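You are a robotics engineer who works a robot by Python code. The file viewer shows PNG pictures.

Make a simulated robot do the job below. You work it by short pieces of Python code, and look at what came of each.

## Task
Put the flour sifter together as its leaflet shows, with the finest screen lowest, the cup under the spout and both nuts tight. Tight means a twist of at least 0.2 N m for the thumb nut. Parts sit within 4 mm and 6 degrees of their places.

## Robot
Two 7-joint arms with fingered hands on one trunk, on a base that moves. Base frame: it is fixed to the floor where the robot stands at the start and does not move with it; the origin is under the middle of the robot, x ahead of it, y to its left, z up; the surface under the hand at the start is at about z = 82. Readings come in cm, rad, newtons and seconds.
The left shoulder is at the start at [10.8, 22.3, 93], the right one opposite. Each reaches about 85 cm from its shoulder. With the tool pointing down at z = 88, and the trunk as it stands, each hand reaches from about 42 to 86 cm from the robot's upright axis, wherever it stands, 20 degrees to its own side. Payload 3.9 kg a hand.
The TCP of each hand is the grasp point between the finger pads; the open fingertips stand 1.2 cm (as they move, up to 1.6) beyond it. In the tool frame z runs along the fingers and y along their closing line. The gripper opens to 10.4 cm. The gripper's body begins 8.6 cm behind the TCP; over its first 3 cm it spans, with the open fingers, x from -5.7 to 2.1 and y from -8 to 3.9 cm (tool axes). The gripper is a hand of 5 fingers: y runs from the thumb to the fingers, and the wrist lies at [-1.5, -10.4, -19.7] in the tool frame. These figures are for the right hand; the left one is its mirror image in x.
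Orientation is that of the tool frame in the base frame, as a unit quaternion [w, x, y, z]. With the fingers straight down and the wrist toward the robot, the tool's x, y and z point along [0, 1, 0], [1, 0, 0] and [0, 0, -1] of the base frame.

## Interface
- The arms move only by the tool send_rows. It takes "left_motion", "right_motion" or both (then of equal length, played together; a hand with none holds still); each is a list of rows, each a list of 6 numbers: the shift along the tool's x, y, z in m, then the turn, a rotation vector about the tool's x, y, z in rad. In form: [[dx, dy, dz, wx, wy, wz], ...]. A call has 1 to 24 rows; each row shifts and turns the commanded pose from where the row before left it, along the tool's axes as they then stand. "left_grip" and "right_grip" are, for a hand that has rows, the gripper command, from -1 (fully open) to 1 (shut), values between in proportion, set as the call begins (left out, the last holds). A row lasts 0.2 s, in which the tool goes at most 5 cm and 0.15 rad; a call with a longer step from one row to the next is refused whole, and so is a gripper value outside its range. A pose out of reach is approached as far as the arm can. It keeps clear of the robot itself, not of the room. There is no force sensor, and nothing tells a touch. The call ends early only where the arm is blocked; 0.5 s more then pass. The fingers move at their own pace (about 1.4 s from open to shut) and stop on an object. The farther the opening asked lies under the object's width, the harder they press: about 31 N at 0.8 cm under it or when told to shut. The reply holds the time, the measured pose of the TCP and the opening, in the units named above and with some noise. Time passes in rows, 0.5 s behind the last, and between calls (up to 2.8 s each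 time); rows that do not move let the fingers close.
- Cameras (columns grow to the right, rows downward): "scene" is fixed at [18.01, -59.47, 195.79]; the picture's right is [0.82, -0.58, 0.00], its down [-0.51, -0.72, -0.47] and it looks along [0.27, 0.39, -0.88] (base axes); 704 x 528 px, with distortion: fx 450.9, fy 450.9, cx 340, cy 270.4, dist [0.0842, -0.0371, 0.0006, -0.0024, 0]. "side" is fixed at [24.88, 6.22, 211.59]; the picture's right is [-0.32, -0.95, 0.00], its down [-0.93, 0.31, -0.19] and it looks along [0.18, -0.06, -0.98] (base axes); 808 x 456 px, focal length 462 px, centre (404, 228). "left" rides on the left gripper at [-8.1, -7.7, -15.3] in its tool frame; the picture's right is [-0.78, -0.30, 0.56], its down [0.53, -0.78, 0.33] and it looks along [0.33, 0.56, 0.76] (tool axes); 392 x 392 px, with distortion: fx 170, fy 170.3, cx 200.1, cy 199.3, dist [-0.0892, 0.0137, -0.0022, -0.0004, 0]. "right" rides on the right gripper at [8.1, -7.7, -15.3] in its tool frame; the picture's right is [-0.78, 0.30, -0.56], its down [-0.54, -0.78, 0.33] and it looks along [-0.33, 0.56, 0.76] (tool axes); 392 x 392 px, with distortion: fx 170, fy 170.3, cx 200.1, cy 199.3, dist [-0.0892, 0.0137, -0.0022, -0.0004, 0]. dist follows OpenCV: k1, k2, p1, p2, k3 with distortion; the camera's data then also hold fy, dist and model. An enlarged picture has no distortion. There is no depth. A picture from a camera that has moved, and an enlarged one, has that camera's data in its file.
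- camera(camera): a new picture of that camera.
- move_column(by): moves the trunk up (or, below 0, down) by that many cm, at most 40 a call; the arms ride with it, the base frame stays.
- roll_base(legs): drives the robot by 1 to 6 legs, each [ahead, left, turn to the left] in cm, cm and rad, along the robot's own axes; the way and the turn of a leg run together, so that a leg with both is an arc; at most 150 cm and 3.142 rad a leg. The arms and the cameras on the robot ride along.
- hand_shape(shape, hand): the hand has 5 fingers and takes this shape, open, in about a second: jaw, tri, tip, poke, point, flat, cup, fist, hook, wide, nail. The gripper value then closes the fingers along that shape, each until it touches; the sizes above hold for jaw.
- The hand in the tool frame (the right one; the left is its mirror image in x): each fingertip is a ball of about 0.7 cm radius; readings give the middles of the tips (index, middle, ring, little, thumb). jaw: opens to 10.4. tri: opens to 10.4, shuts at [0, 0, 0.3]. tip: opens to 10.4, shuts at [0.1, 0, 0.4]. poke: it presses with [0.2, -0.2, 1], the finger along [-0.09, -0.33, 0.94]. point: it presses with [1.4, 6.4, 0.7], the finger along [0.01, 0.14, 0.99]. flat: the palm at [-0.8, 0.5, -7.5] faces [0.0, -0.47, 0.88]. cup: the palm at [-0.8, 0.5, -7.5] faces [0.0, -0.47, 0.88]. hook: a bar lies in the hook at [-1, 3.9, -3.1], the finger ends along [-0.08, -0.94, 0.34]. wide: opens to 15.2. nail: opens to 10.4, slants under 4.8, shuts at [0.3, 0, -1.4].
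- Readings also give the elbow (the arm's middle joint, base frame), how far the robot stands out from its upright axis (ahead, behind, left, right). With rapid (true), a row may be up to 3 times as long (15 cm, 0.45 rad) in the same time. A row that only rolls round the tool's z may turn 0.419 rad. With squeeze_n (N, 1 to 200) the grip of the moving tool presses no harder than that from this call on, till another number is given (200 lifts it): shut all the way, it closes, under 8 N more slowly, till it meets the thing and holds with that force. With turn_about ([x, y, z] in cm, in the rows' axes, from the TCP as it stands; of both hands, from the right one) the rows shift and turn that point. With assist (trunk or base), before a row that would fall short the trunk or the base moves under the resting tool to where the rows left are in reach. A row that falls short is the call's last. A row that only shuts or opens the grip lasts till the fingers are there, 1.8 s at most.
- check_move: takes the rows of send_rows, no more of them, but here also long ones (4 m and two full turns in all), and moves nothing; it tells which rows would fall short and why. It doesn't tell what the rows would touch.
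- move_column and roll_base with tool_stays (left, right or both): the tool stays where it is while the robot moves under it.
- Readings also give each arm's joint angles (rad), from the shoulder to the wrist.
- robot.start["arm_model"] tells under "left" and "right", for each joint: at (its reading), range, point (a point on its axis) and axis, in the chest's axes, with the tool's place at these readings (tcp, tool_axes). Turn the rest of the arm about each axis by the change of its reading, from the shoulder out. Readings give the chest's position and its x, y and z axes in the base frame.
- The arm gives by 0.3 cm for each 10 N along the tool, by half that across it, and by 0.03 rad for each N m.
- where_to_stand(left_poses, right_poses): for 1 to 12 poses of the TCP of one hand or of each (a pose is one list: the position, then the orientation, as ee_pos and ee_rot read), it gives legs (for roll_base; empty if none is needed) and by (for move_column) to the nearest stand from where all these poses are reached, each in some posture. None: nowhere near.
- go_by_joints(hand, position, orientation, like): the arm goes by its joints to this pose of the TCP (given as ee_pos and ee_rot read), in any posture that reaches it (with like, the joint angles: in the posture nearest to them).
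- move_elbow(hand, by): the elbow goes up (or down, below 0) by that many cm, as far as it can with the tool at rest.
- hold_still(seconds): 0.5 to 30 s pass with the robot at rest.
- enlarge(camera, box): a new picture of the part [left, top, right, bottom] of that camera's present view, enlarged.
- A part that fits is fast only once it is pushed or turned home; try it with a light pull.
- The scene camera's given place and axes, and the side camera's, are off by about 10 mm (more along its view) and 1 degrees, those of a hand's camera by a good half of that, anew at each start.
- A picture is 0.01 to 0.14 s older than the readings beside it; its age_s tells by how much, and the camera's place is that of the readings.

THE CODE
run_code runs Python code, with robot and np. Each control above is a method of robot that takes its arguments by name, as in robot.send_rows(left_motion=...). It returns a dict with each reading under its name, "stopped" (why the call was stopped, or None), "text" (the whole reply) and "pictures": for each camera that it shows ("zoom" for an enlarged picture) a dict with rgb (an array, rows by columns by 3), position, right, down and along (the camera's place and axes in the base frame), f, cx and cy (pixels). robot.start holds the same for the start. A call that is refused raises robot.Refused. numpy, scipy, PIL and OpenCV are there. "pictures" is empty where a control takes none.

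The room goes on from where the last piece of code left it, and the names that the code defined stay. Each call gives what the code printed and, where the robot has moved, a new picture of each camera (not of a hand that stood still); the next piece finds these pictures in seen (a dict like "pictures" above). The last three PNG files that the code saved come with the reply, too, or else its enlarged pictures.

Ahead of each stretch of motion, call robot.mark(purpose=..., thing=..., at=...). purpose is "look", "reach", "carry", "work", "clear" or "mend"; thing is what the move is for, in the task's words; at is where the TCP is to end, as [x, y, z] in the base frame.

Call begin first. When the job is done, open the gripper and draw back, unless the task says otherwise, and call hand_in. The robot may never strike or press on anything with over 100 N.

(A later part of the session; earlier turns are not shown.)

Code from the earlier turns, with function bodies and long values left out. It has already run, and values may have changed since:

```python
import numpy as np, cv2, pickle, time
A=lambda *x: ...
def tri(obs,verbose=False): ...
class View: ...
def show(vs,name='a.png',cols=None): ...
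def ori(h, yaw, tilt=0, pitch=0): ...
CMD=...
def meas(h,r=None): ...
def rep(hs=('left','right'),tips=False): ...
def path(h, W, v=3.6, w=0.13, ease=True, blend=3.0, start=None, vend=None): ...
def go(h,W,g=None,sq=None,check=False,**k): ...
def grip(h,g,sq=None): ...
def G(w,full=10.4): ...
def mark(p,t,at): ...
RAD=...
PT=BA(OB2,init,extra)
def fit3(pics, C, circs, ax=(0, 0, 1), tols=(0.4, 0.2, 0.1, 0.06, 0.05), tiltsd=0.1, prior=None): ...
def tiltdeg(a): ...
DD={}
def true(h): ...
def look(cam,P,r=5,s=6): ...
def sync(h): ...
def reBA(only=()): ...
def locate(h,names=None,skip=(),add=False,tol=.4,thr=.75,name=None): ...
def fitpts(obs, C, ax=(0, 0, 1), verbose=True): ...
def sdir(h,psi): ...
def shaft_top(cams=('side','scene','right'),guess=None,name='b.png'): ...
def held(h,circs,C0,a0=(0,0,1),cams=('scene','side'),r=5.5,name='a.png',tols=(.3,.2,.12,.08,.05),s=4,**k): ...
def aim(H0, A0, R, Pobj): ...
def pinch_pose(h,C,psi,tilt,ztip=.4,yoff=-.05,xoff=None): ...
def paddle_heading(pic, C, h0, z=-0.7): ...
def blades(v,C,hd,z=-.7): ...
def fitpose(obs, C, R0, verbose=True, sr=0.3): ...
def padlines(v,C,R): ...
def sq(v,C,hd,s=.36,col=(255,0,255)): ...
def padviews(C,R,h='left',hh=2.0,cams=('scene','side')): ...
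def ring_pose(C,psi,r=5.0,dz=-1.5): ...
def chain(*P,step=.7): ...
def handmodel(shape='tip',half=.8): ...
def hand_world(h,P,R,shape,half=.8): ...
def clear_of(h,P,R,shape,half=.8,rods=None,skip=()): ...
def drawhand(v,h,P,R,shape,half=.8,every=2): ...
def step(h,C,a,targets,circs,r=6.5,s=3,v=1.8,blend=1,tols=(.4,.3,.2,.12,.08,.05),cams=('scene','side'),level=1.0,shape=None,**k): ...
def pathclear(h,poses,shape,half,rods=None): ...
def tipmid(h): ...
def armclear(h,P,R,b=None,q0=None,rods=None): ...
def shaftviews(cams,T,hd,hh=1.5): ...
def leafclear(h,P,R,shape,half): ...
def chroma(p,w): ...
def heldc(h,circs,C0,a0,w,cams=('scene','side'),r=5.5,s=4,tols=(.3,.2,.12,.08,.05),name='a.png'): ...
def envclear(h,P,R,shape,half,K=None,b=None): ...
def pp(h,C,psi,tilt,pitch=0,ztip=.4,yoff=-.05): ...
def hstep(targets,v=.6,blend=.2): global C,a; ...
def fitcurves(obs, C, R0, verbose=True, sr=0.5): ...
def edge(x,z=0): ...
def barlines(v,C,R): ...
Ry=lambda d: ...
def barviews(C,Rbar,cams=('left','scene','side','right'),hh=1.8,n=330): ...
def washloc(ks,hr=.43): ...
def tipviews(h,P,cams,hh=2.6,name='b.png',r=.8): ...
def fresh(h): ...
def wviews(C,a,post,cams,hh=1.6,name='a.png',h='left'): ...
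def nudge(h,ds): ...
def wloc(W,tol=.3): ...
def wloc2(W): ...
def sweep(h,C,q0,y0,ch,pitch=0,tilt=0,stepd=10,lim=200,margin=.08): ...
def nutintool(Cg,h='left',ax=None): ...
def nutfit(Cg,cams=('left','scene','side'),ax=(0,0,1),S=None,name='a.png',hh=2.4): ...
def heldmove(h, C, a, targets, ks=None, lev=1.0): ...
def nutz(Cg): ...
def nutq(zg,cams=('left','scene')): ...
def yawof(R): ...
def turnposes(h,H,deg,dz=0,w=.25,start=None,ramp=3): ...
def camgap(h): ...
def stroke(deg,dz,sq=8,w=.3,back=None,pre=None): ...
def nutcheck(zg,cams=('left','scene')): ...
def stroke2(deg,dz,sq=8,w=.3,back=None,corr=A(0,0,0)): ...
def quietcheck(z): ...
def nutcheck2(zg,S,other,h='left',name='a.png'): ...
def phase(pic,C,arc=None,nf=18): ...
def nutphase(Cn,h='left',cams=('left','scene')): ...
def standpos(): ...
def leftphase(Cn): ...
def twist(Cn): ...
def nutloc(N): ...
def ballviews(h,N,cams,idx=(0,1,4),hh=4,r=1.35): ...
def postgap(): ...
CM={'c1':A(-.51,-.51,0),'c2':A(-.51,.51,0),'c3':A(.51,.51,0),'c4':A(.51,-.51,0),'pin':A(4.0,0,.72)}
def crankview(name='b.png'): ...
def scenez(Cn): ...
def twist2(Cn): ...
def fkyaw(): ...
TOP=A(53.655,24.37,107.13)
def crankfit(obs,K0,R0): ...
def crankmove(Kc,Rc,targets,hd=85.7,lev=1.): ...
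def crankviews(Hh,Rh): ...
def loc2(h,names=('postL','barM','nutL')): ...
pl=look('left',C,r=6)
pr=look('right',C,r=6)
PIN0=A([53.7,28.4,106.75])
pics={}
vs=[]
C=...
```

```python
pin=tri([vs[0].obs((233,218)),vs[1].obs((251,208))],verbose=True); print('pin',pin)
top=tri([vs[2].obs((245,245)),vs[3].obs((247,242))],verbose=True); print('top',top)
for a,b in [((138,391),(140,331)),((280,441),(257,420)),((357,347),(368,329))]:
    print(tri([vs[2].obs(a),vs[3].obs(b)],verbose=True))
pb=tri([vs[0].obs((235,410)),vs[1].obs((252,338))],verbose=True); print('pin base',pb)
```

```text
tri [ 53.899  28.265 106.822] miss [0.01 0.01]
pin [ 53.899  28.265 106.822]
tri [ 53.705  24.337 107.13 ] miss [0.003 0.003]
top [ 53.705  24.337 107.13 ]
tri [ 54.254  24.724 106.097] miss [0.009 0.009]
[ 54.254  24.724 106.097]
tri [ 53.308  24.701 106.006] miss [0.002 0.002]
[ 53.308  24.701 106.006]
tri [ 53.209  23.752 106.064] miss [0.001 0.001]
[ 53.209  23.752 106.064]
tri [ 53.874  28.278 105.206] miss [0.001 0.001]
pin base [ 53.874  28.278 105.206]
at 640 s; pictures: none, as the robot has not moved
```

```python
PIN=pin.copy(); TOP2=top.copy()
print(CMD['right'][0], type(CMD['right'][1]))
from scipy.spatial.transform import Rotation as Rot
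def lev_tips(tips,yaw,h='right'):
    t=A(tips); n=np.cross(t[0]-t[4],t[1]-t[4]); n/=np.linalg.norm(n); n*=np.sign(n[2])
    R0=ori(h,yaw)
    ax=np.cross(n,[0,0,1.]); 
    return R0@Rot.from_rotvec(ax/np.linalg.norm(ax)*np.arcsin(np.linalg.norm(ax))).as_matrix(), n
tips=[[0.91, 2.18, 0.4], [-0.87, 2.23, 0.46], [-2.45, -0.7, -5.63], [-3.6, -0.92, -6.2], [-0.04, -2.4, 0.22]]
Rk,n=lev_tips(tips,0); print(n, Rk@n, np.round(Rk,3)); print(np.round(CMD['right'][1],3))
K=A(PT['knob']); print(K)
P0=CMD['right'][0]
W=[(A([53.47,24.3,111.5]),CMD['right'][1]),(A([55,8,111.5]),Rk),(A([K[0],K[1]+4,98]),Rk),(A([K[0],K[1],89.5]),Rk)]
pp=path('right',W); print(len(pp),pp[0], pp[-1])
print(go('right',W,check=True))
ps=look('scene',K,r=12); pd=look('side',K,r=12)
vs=[View(ps,K,10,600,'top'),View(pd,K,10,600,'top')]
for v in vs: v.circ(K,0.7); v.circ(A([K[0],K[1],81.92]),1.1)
show(vs,'v.png',2)
```

```text
[ 53.513  24.19  106.139] <class 'numpy.ndarray'>
[ 0.032 -0.046  0.998] [-0. -0. -1.] [[ 0.001  0.999  0.046]
 [ 0.999  0.001 -0.032]
 [-0.032  0.046 -0.998]]
[[ 0.162  0.986  0.048]
 [ 0.984 -0.165  0.064]
 [ 0.071  0.037 -0.997]]
[ 61.955 -34.472  84.903]
23 (array([ 53.504,  24.214, 107.301]), array([[ 0.162,  0.986,  0.048],
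       [ 0.984, -0.165,  0.064],
       [ 0.071,  0.037, -0.997]])) (array([ 61.955, -34.472,  89.5  ]), array([[ 0.001,  0.999,  0.046],
       [ 0.999,  0.001, -0.032],
       [-0.032,  0.046, -0.998]]))
every row is in reach
right fingertips at the last pose, as now bent (base frame): [[64.2, -33.4, 89.0], [64.3, -35.2, 89.1], [61.0, -36.6, 95.0], [60.8, -37.7, 95.6], [59.6, -34.3, 88.9]]
at 640 s; pictures: scene, side, v.png
```

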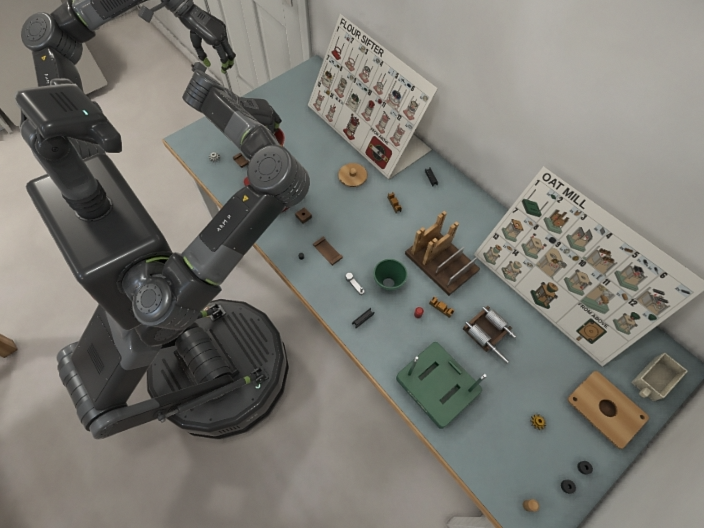

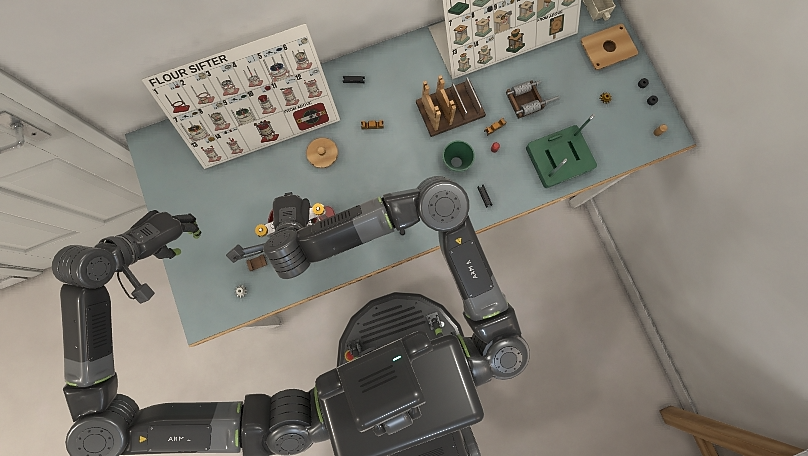

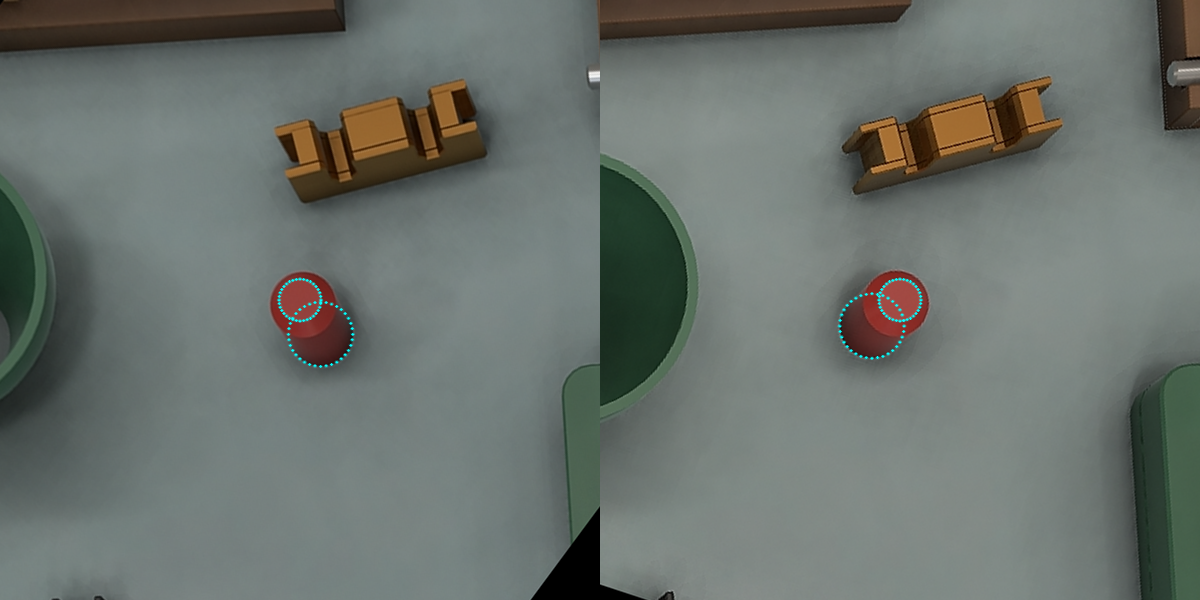

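```python
mark('reach','red knob',[K[0],K[1],84.2])
W=[(A([53.5,24.2,111.5]),CMD['right'][1]),(A([55,8,111.5]),Rk),(A([K[0]-0.5,K[1]+4,98]),Rk),(A([K[0],K[1],92]),Rk),(A([K[0],K[1],87.3]),Rk)]
go('right',W,g=G(3.6))
fresh('right'); rep(('right',),tips=True)
locate('right',['knob'])
print(true('right'))
```

```text
fresh right [ 61.95 -34.26  87.28] moved [ 0.03 -0.01  0.07]
right [ 61.954 -34.261  87.281] err [-0.    0.21 -0.02] [-1.9 -5.9 -3.1] w 3.48 q [ 1.65  1.33 -1.81  1.63 -1.93  0.7  -2.65] elbow [ 22. -42. 114.]
  tips [[0.93, 2.51, 0.38], [-0.92, 2.41, 0.41], [-2.45, -0.7, -5.63], [-3.6, -0.92, -6.2], [0.02, -2.51, 0.27]]
t 645.4 base [8.78, 11.26, 0.006] chest [7.93, 11.53, 114.1]
right NOT LOCATED
(array([ 61.954, -34.261,  87.281]), array([[ 0.004,  0.999,  0.052],
       [ 0.999, -0.002, -0.034],
       [-0.034,  0.052, -0.998]]))
at 645 s; pictures: scene, right, side, 5221_zoom.png
```

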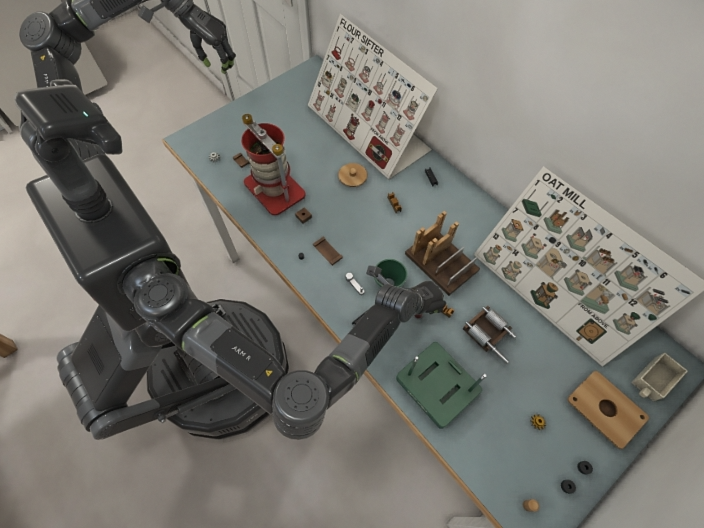

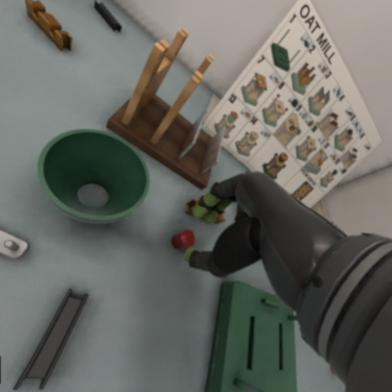

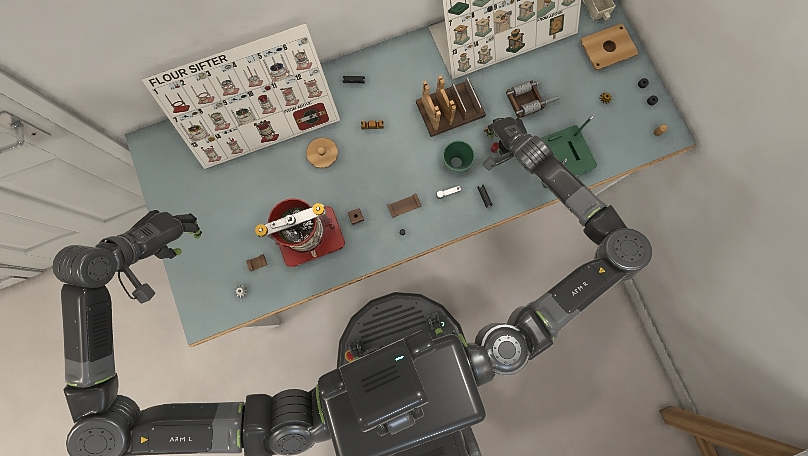

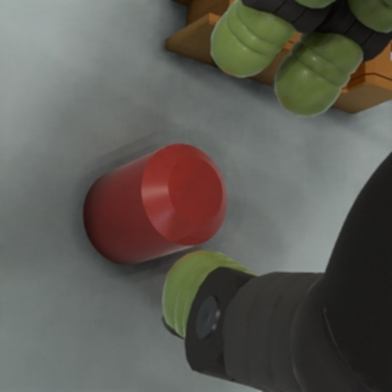

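```python
print(DD.keys())
pr=look('right',K-A([0,0,1.2]),r=3); pd=look('side',K,r=4)
vs=[View(pr,K-A([0,0,1.2]),2.5,600,'cam',1.3),View(pd,K-A([0,0,1.2]),3.5,600,'cam',1.3)]
for v in vs: v.circ(K,0.7); v.circ(K-A([0,0,0.4]),1.1); v.circ(A([K[0],K[1],81.92]),1.1)
for cam in ['scene','side']:
    C=A([53.8,26.3,106]); p=look(cam,C,r=5); v=View(p,C,4,600,'cam'); v.circ(PIN,0.22,dots=12); v.circ(TOP2,0.22,dots=12); v.circ(A([TOP2[0],TOP2[1],106.06]),1.0); vs.append(v)
show(vs,'v.png',2)
```

```text
dict_keys(['left', 'right'])
at 645 s; pictures: v.png
```

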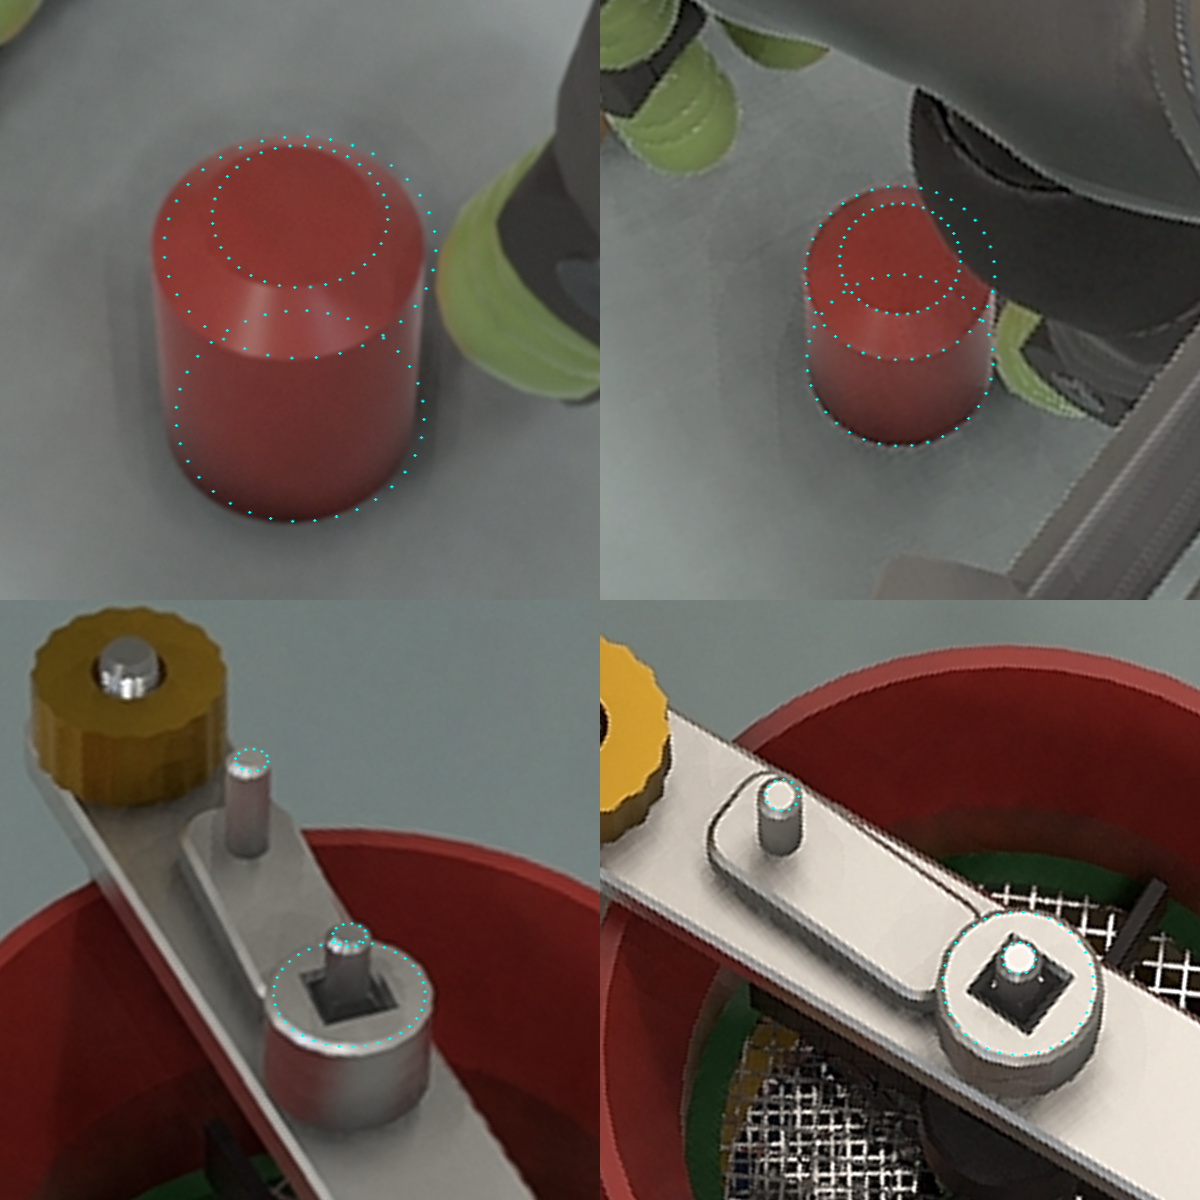

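```python
Kapp=K+A([0.065,0.06,0])
cen=A([0,0.12,0.36])
Pt=A([Kapp[0],Kapp[1],83.7])-Rk@cen
print(Pt)
mark('reach','red knob',Pt)
go('right',[(A([Pt[0],Pt[1]-0.08,86.0]),Rk),(A([Pt[0],Pt[1]-0.08,Pt[2]+0.25]),Rk)],v=1.5)
fresh('right'); rep(('right',),tips=True)
DD.pop('right',None)
P,R=true('right')
pr=look('right',K-A([0,0,1.2]),r=4)
v=View(pr,K-A([0,0,1.2]),3.5,840,'cam',1.3)
v.circ(K,0.7); v.circ(K-A([0,0,0.4]),1.1); v.circ(A([K[0],K[1],81.92]),1.1)
print('centre',P+R@cen)
show([v],'v.png',1)
```

```text
[ 61.883 -34.4    84.054]
fresh right [ 62.05 -34.34  84.22] moved [ 0.05 -0.04  0.1 ]
right [ 62.048 -34.343  84.216] err [ 0.16  0.14 -0.09] [-1.5 -4.6 -1.7] w 3.48 q [ 1.59  1.31 -1.83  1.6  -1.97  0.63 -2.61] elbow [ 22. -42. 113.]
  tips [[0.93, 2.51, 0.38], [-0.92, 2.41, 0.41], [-2.45, -0.7, -5.63], [-3.6, -0.92, -6.2], [0.02, -2.51, 0.27]]
t 646.6 base [8.78, 11.26, 0.006] chest [7.93, 11.53, 114.1]
centre [ 62.186 -34.355  83.863]
at 647 s; pictures: scene, right, side, v.png
```

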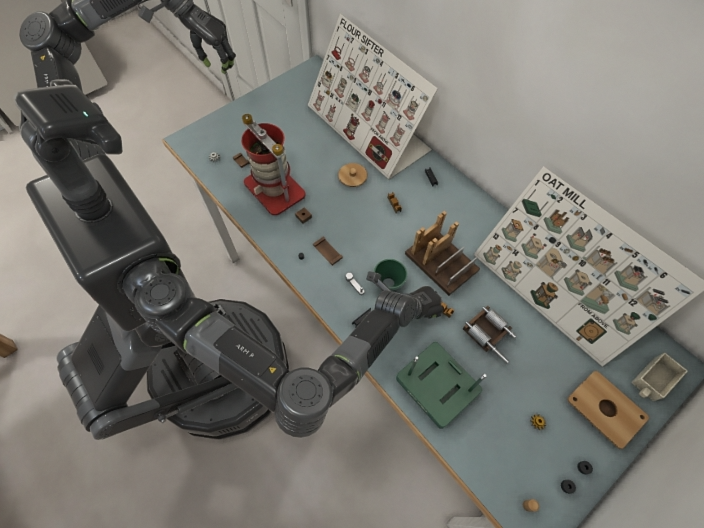

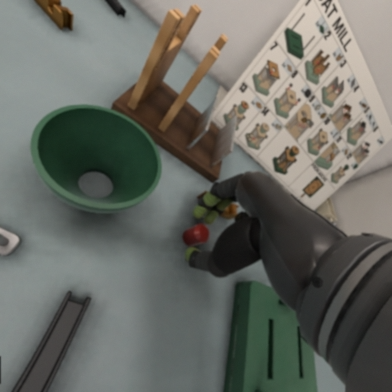

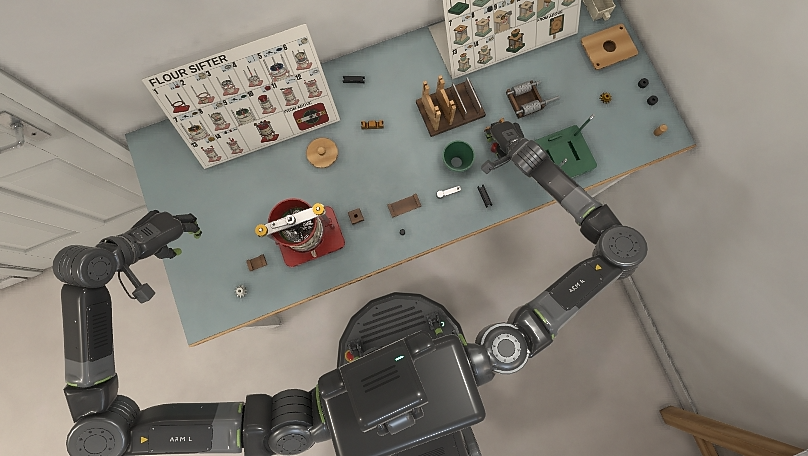

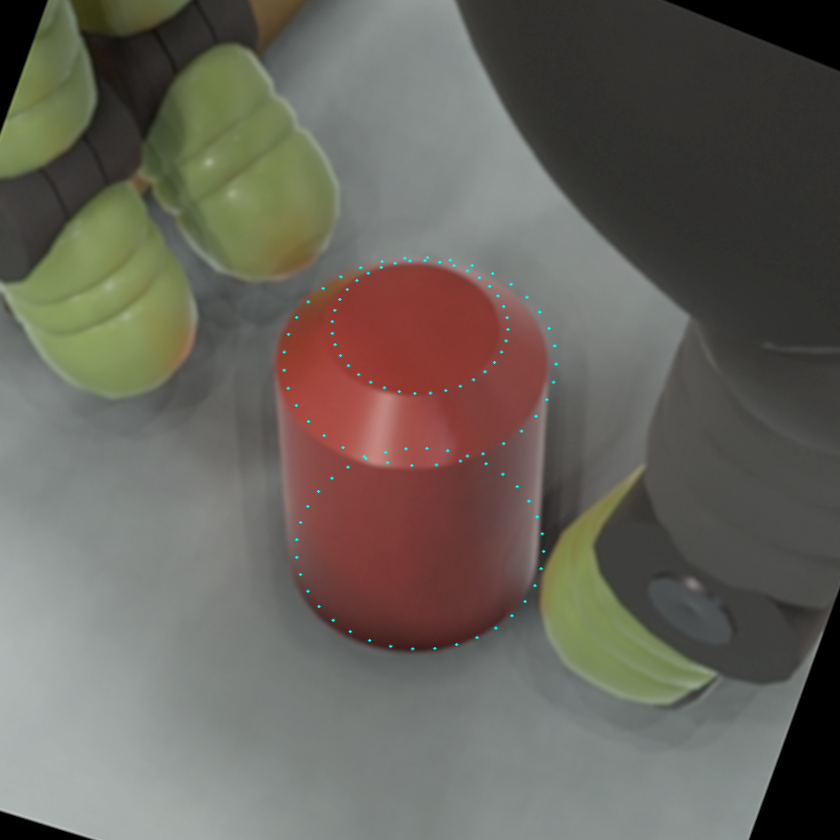

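```python
P0,R0=CMD['right']
go('right',[(P0+A([-0.17,-0.06,-0.15]),R0)])
grip('right',1.0,sq=8)
fresh('right'); rep(('right',),tips=True)
P,R=true('right')
pr=look('right',K-A([0,0,1.2]),r=4)
v=View(pr,K-A([0,0,1.2]),3.5,840,'cam',1.3)
v.circ(K,0.7); v.circ(K-A([0,0,0.4]),1.1); v.circ(A([K[0],K[1],81.92]),1.1)
print('centre',P+R@cen)
show([v],'v.png',1)
```

```text
fresh right [ 61.9  -34.38  84.02] moved [ 0.07  0.09 -0.08]
right [ 61.899 -34.383  84.02 ] err [ 0.19  0.16 -0.13] [-0.7 -3.5 -2. ] w 1.34 q [ 1.58  1.31 -1.83  1.61 -1.98  0.62 -2.61] elbow [ 22. -42. 113.]
  tips [[0.94, 1.28, 0.47], [-0.92, 1.26, 0.41], [-2.49, -0.69, -5.83], [-3.59, -0.77, -6.41], [-0.02, -1.56, 0.23]]
t 648.9 base [8.78, 11.26, 0.006] chest [7.93, 11.53, 114.1]
centre [ 62.036 -34.395  83.667]
at 649 s; pictures: scene, right, side, v.png
```

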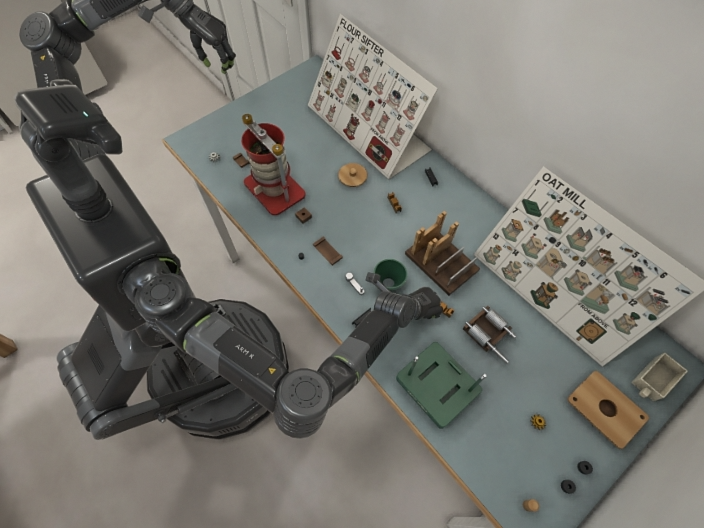

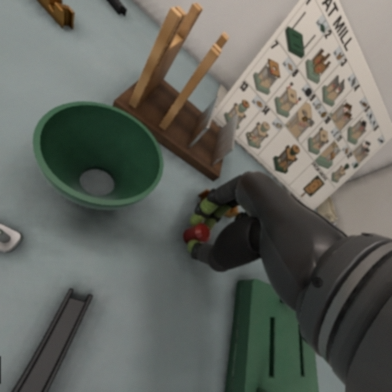

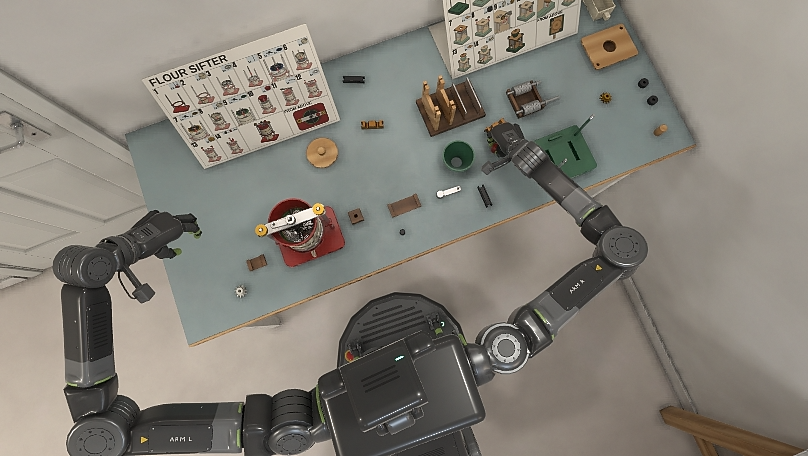

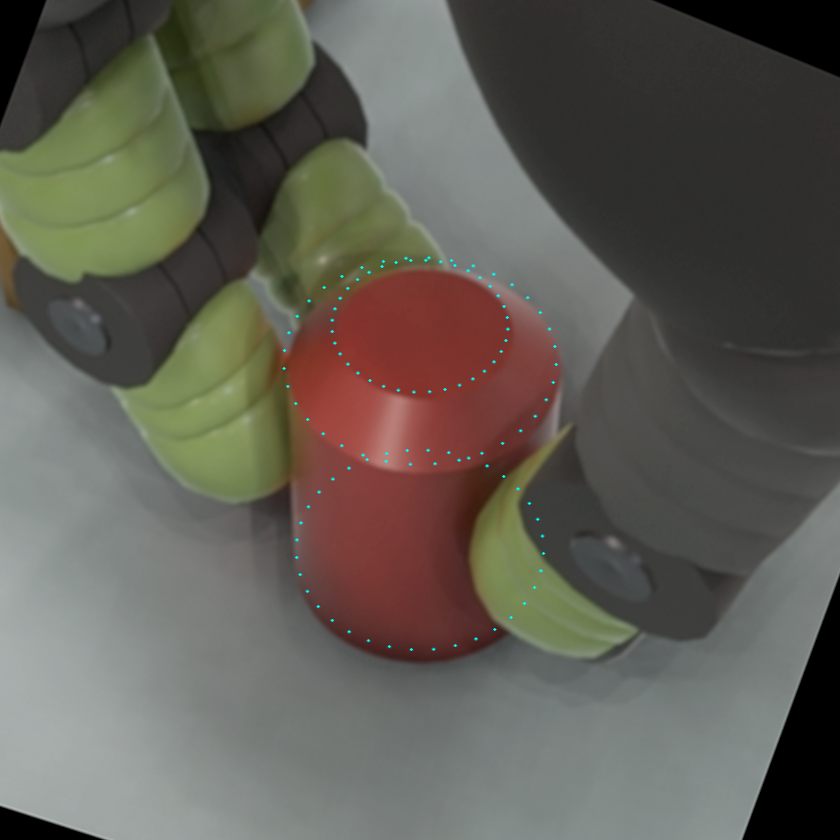

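```python
Kapp=K+A([-0.07,0.04,0]); KH=2.98
Kt=R.T@(Kapp-P); at=R.T@A([0,0,1.]); print(Kt,at)
P0,R0=CMD['right']
Pend=PIN+A([0,0,1.0+KH])-R@Kt - (P-P0)*0.0
print(Pend)
mark('carry','red knob',Pend-A([0,0,2.6]))
W=[(P0+A([0,0,8]),R0),(A([59,-22,102]),R0),(A([55,6,112.5]),R0),(A([Pend[0],Pend[1]-1.5,112.5]),R0),(A([Pend[0],Pend[1],Pend[2]]),R0)]
go('right',W,v=3.4)
fresh('right'); rep(('right',),tips=True)
loc2('left'); loc2('right')
P,R=true('right'); Kw=P+R@Kt; aw=R@at; print(Kw,tiltdeg(aw), 'bottom',Kw-aw*KH, 'pin',PIN)
def knobviews(Kw,aw,cams=('left','right'),hh=3.0,n=750,pin=None):
    vs=[];ps=[]
    C=Kw-aw*2.4
    for cam in cams:
        p=look(cam,C,r=hh+0.5); ps.append(p)
        v=View(p,C,hh,n,'cam',1.3)
        v.circ(Kw,0.7,ax=aw); v.circ(Kw-aw*0.4,1.1,ax=aw); v.circ(Kw-aw*KH,1.1,ax=aw)
        pn=PIN if pin is None else pin
        v.circ(pn,0.22,col=(255,255,0),dots=12); v.circ(A([pn[0],pn[1],105.2]),0.3,col=(255,255,0),dots=16)
        vs.append(v)
    show(vs,'v.png',2)
    return vs,ps
vs,ps=knobviews(Kw,aw)
```

```text
[-0.078  0.03  -0.881] [-0.033  0.049 -0.998]
[ 53.913  28.314 109.918]
fresh right [ 53.83  28.4  109.9 ] moved [ 0.06 -0.07 -0.16]
right [ 53.831  28.399 109.898] err [-0.08  0.09 -0.02] [-2.5 -3.7 -0.9] w 1.4 q [ 2.1  -0.18 -1.57  1.38 -1.8   1.6  -1.59] elbow [ 40.  -3. 128.]
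  tips [[0.94, 1.19, 0.39], [-0.9, 1.17, 0.34], [-2.43, -0.5, -6.57], [-3.67, -0.61, -7.17], [-0.12, -1.74, 0.29]]
t 655.5 base [8.78, 11.26, 0.006] chest [7.99, 11.77, 114.04]
left dd [ 0.02 -0.01  0.02] [-0.3 -0.5  0.2] tcp off [ 0.03 -0.01  0.02] {'postL': 0.0, 'nutL': 0.0}
right dd [-0.01  0.01 -0.01] [0.2 0.3 0. ] tcp off [-0.02  0.02 -0.02] {'nutL': 0.0}
[ 53.799  28.371 110.766] [0.   0.09] bottom [ 53.799  28.366 107.786] pin [ 53.899  28.265 106.822]
at 655 s; pictures: scene, right, side, v.png
```

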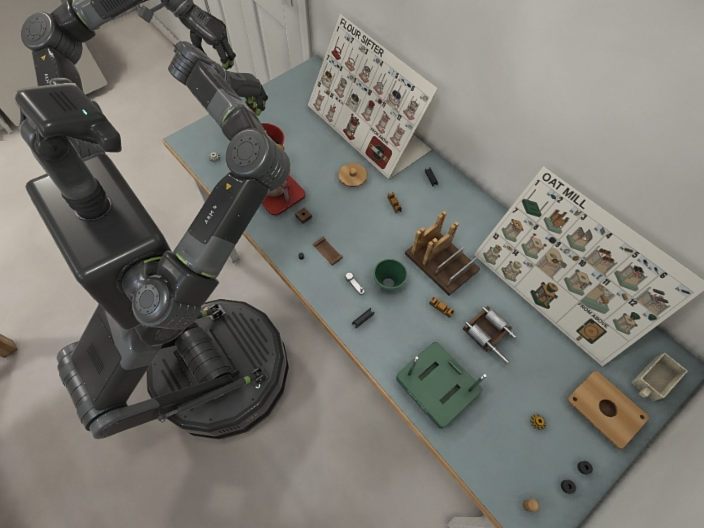

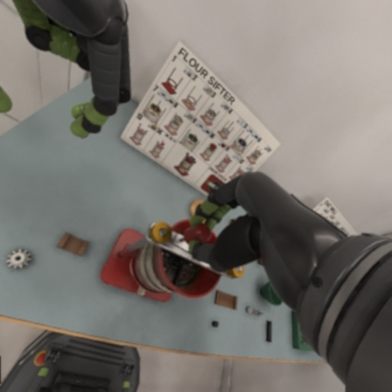

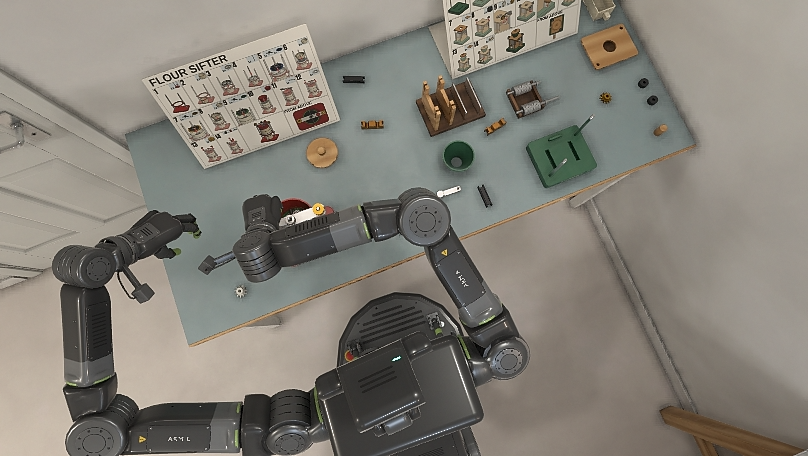

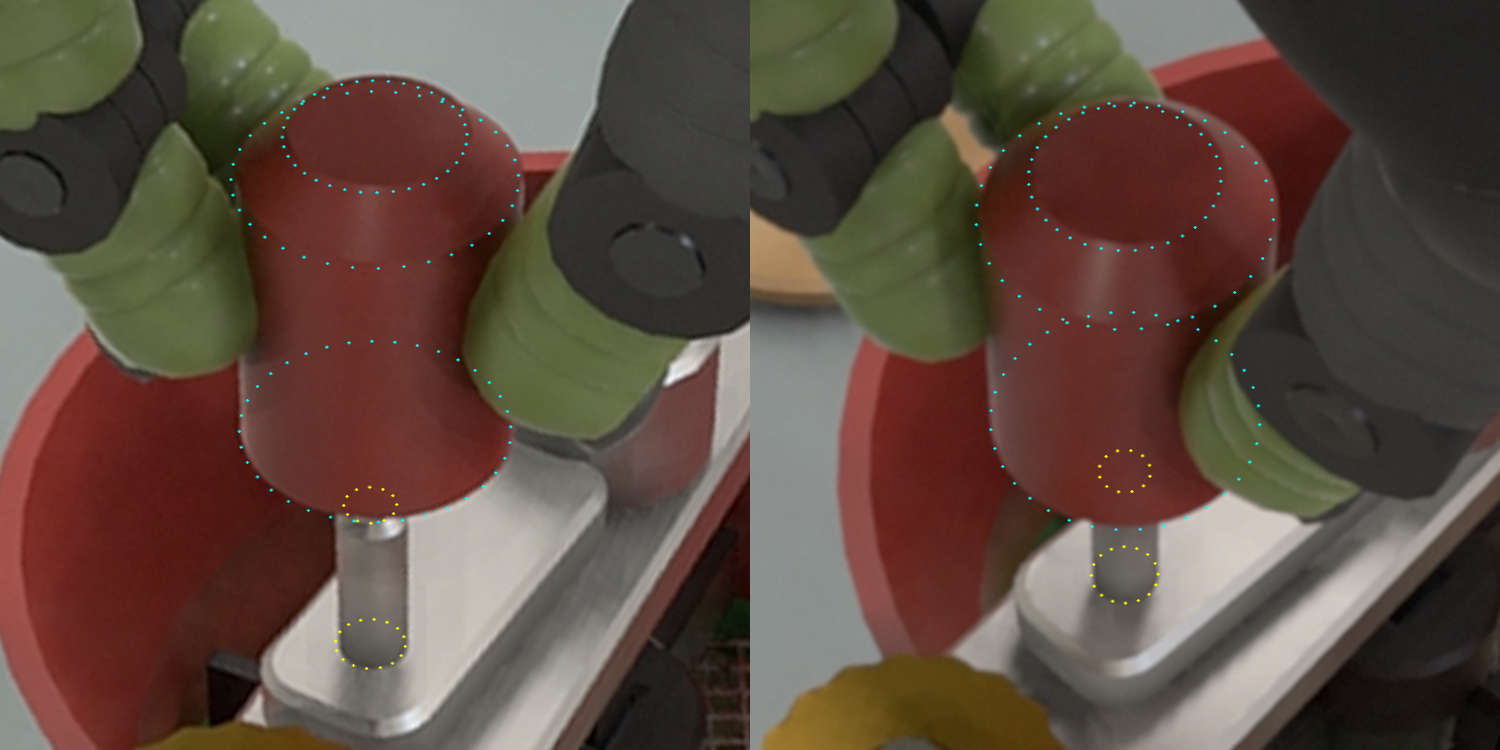

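```python
P0,R0=CMD['right']
go('right',[(P0+A([0.08,-0.08,-0.8]),R0)],v=0.5)
fresh('right'); rep(('right',),tips=True)
loc2('left'); loc2('right')
P,R=true('right'); Kw=P+R@Kt; aw=R@at; print(Kw,tiltdeg(aw), 'bottom',Kw-aw*KH, 'pin',PIN)
vs,ps=knobviews(Kw,aw)
Kf=fit3(ps,Kw,[(0,0.7),(-0.4,1.1),(-KH,1.1)],ax=aw) if False else None
```

```text
fresh right [ 53.96  28.39 109.19] moved [ 0.02  0.08 -0.06]
right [ 53.964  28.388 109.191] err [-0.03  0.15  0.07] [-1.4 -6.3 -1.7] w 1.4 q [ 2.09 -0.17 -1.58  1.4  -1.81  1.59 -1.58] elbow [ 41.  -3. 128.]
  tips [[0.81, 1.2, 0.4], [-0.9, 1.17, 0.34], [-2.43, -0.5, -6.57], [-3.67, -0.61, -7.17], [-0.12, -1.74, 0.29]]
t 656.4 base [8.78, 11.26, 0.006] chest [7.99, 11.76, 114.04]
left dd [ 0.02 -0.01  0.01] [-0.2 -0.3  0.1] tcp off [ 0.02 -0.01  0.02] {'postL': 0.01, 'nutL': 0.0}
right dd [-0.07 -0.03 -0.02] [-0.3  1.  -0.5] tcp off [-0.09 -0.04 -0.02] {'postL': 0.0, 'nutL': 0.0}
[ 53.862  28.301 110.052] [-0.11  0.06] bottom [ 53.868  28.298 107.072] pin [ 53.899  28.265 106.822]
at 656 s; pictures: scene, right, side, v.png
```

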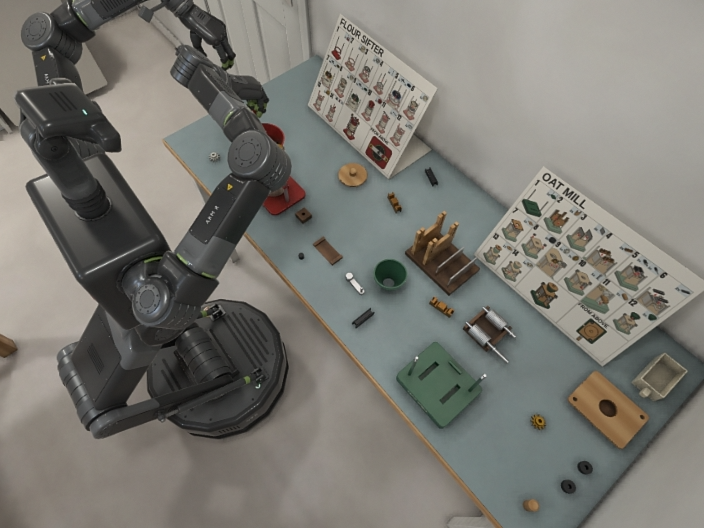

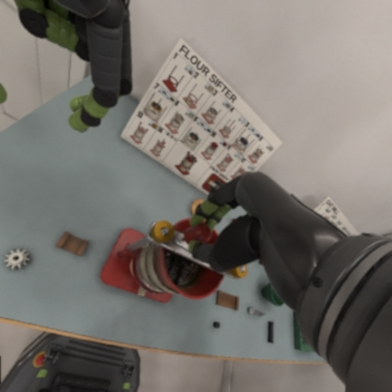

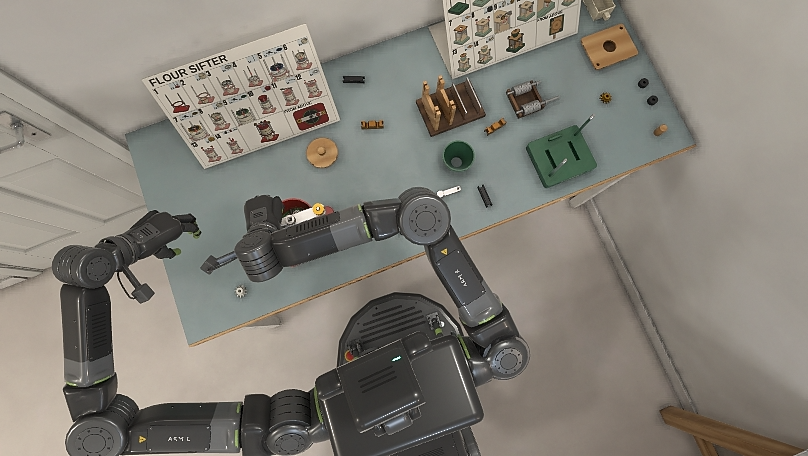

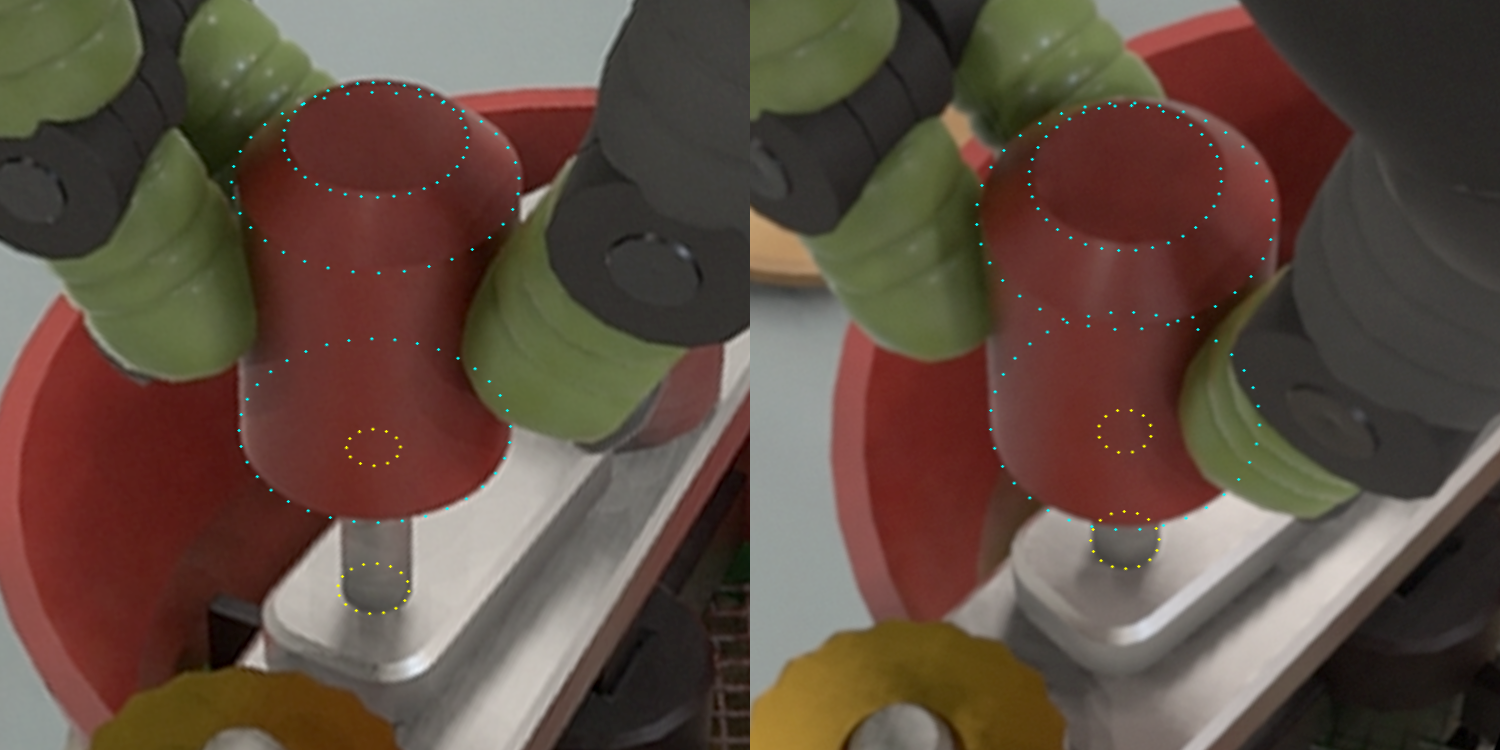

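```python
P0,R0=CMD['right']
go('right',[(P0+A([0.0,-0.02,-1.0]),R0)],v=0.35)
fresh('right'); rep(('right',),tips=True)
loc2('left'); loc2('right')
P,R=true('right'); Kw=P+R@Kt; aw=R@at; print(Kw,tiltdeg(aw), 'bottom',Kw-aw*KH, 'pin',PIN)
vs,ps=knobviews(Kw,aw)
```

```text
fresh right [ 54.03  28.2  108.27] moved [ 0.09 -0.04  0.13]
right [ 54.027  28.203 108.269] err [ 0.03 -0.01  0.15] [-2.5 -3.8 -1.7] w 1.4 q [ 2.08 -0.17 -1.59  1.41 -1.82  1.58 -1.57] elbow [ 41.  -3. 127.]
  tips [[0.93, 1.18, 0.36], [-0.9, 1.17, 0.34], [-2.43, -0.5, -6.57], [-3.67, -0.61, -7.17], [-0.12, -1.74, 0.29]]
t 657.6 base [8.78, 11.26, 0.006] chest [7.99, 11.77, 114.04]
left dd [ 0.01 -0.    0.01] [-0.1 -0.2  0.1] tcp off [ 0.02 -0.    0.01] {'postL': 0.01, 'nutL': 0.0}
right dd [-0.05  0.06 -0.04] [0.8 0.8 0.1] tcp off [-0.06  0.07 -0.05] {'nutL': 0.0}
[ 53.957  28.225 109.098] [0.02 0.05] bottom [ 53.955  28.222 106.118] pin [ 53.899  28.265 106.822]
at 658 s; pictures: scene, right, side, v.png
```

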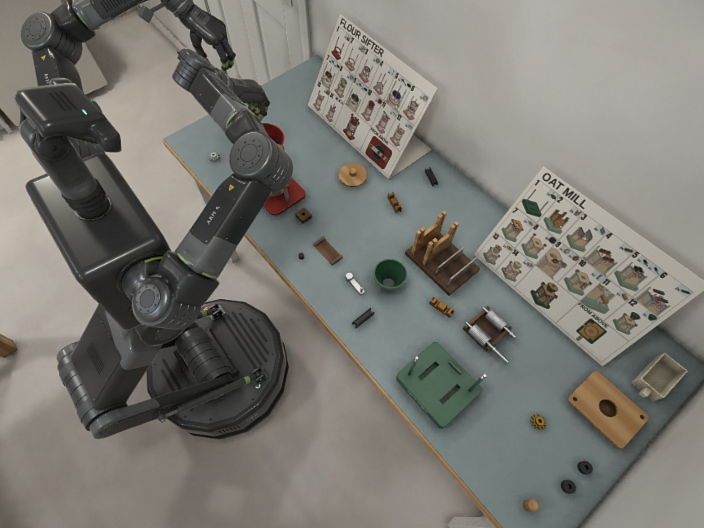

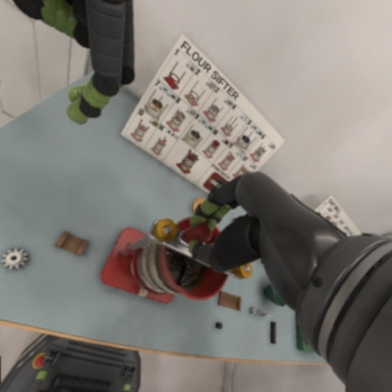

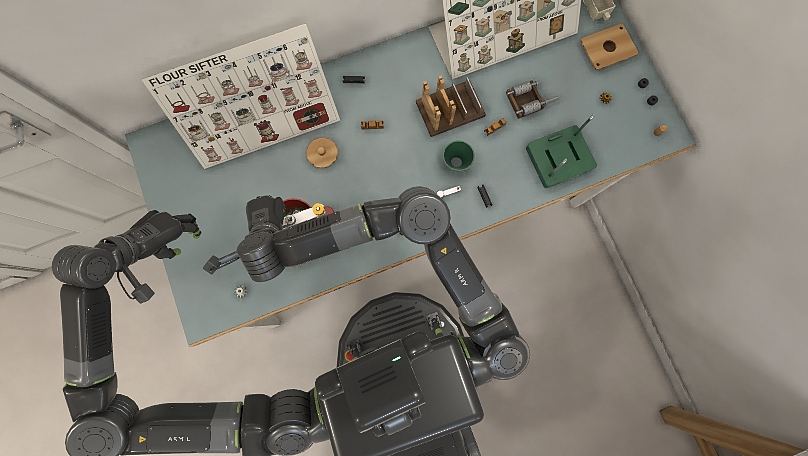

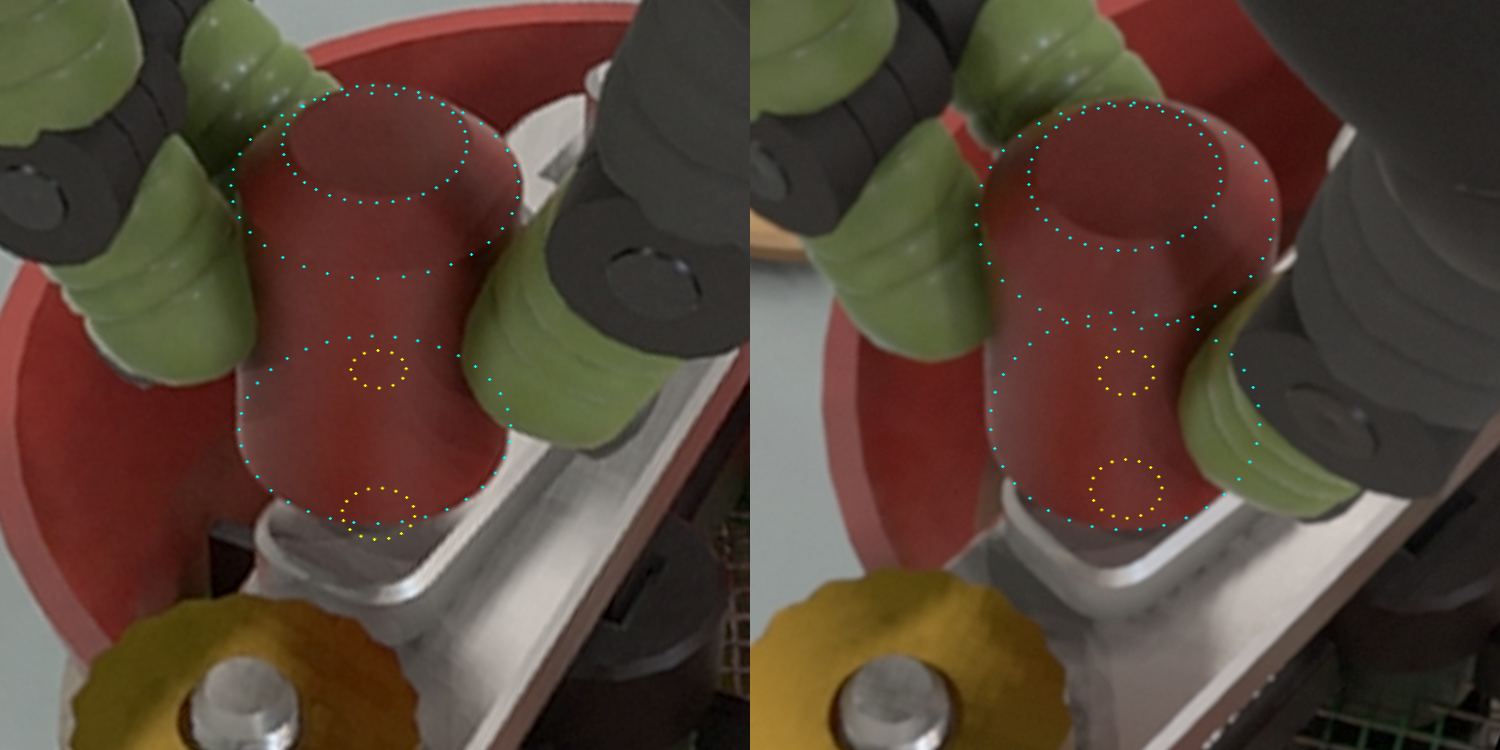

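```python
P0,R0=CMD['right']
go('right',[(P0+A([-0.03,0.03,-1.1]),R0)],v=0.35)
fresh('right'); rep(('right',),tips=True)
loc2('left'); loc2('right')
P,R=true('right'); Kw=P+R@Kt; aw=R@at; print(Kw,tiltdeg(aw), 'bottom',Kw-aw*KH, 'pin',PIN)
vs,ps=knobviews(Kw,aw)
```

```text
fresh right [ 53.96  28.4  107.19] moved [ 0.01  0.15 -0.13]
right [ 53.964  28.402 107.191] err [0.   0.16 0.17] [-0.1 -5.4 -1.2] w 1.41 q [ 2.06 -0.17 -1.61  1.42 -1.83  1.57 -1.55] elbow [ 41.  -3. 127.]
  tips [[0.85, 1.24, 0.39], [-0.9, 1.17, 0.34], [-2.43, -0.5, -6.57], [-3.67, -0.61, -7.17], [-0.12, -1.74, 0.29]]
t 658.9 base [8.78, 11.26, 0.006] chest [7.94, 11.75, 114.05]
left dd [ 0.02 -0.01  0.02] [-0.4 -0.4  0.1] tcp off [ 0.02 -0.02  0.02] {'postL': 0.0, 'nutL': 0.0}
right dd [ 0.01 -0.05  0.02] [-0.7 -0.2 -0.3] tcp off [ 0.01 -0.07  0.03] {'nutL': 0.0}
[ 53.959  28.288 108.106] [-0.12  0.01] bottom [ 53.966  28.288 105.126] pin [ 53.899  28.265 106.822]
at 659 s; pictures: scene, right, side, v.png
```

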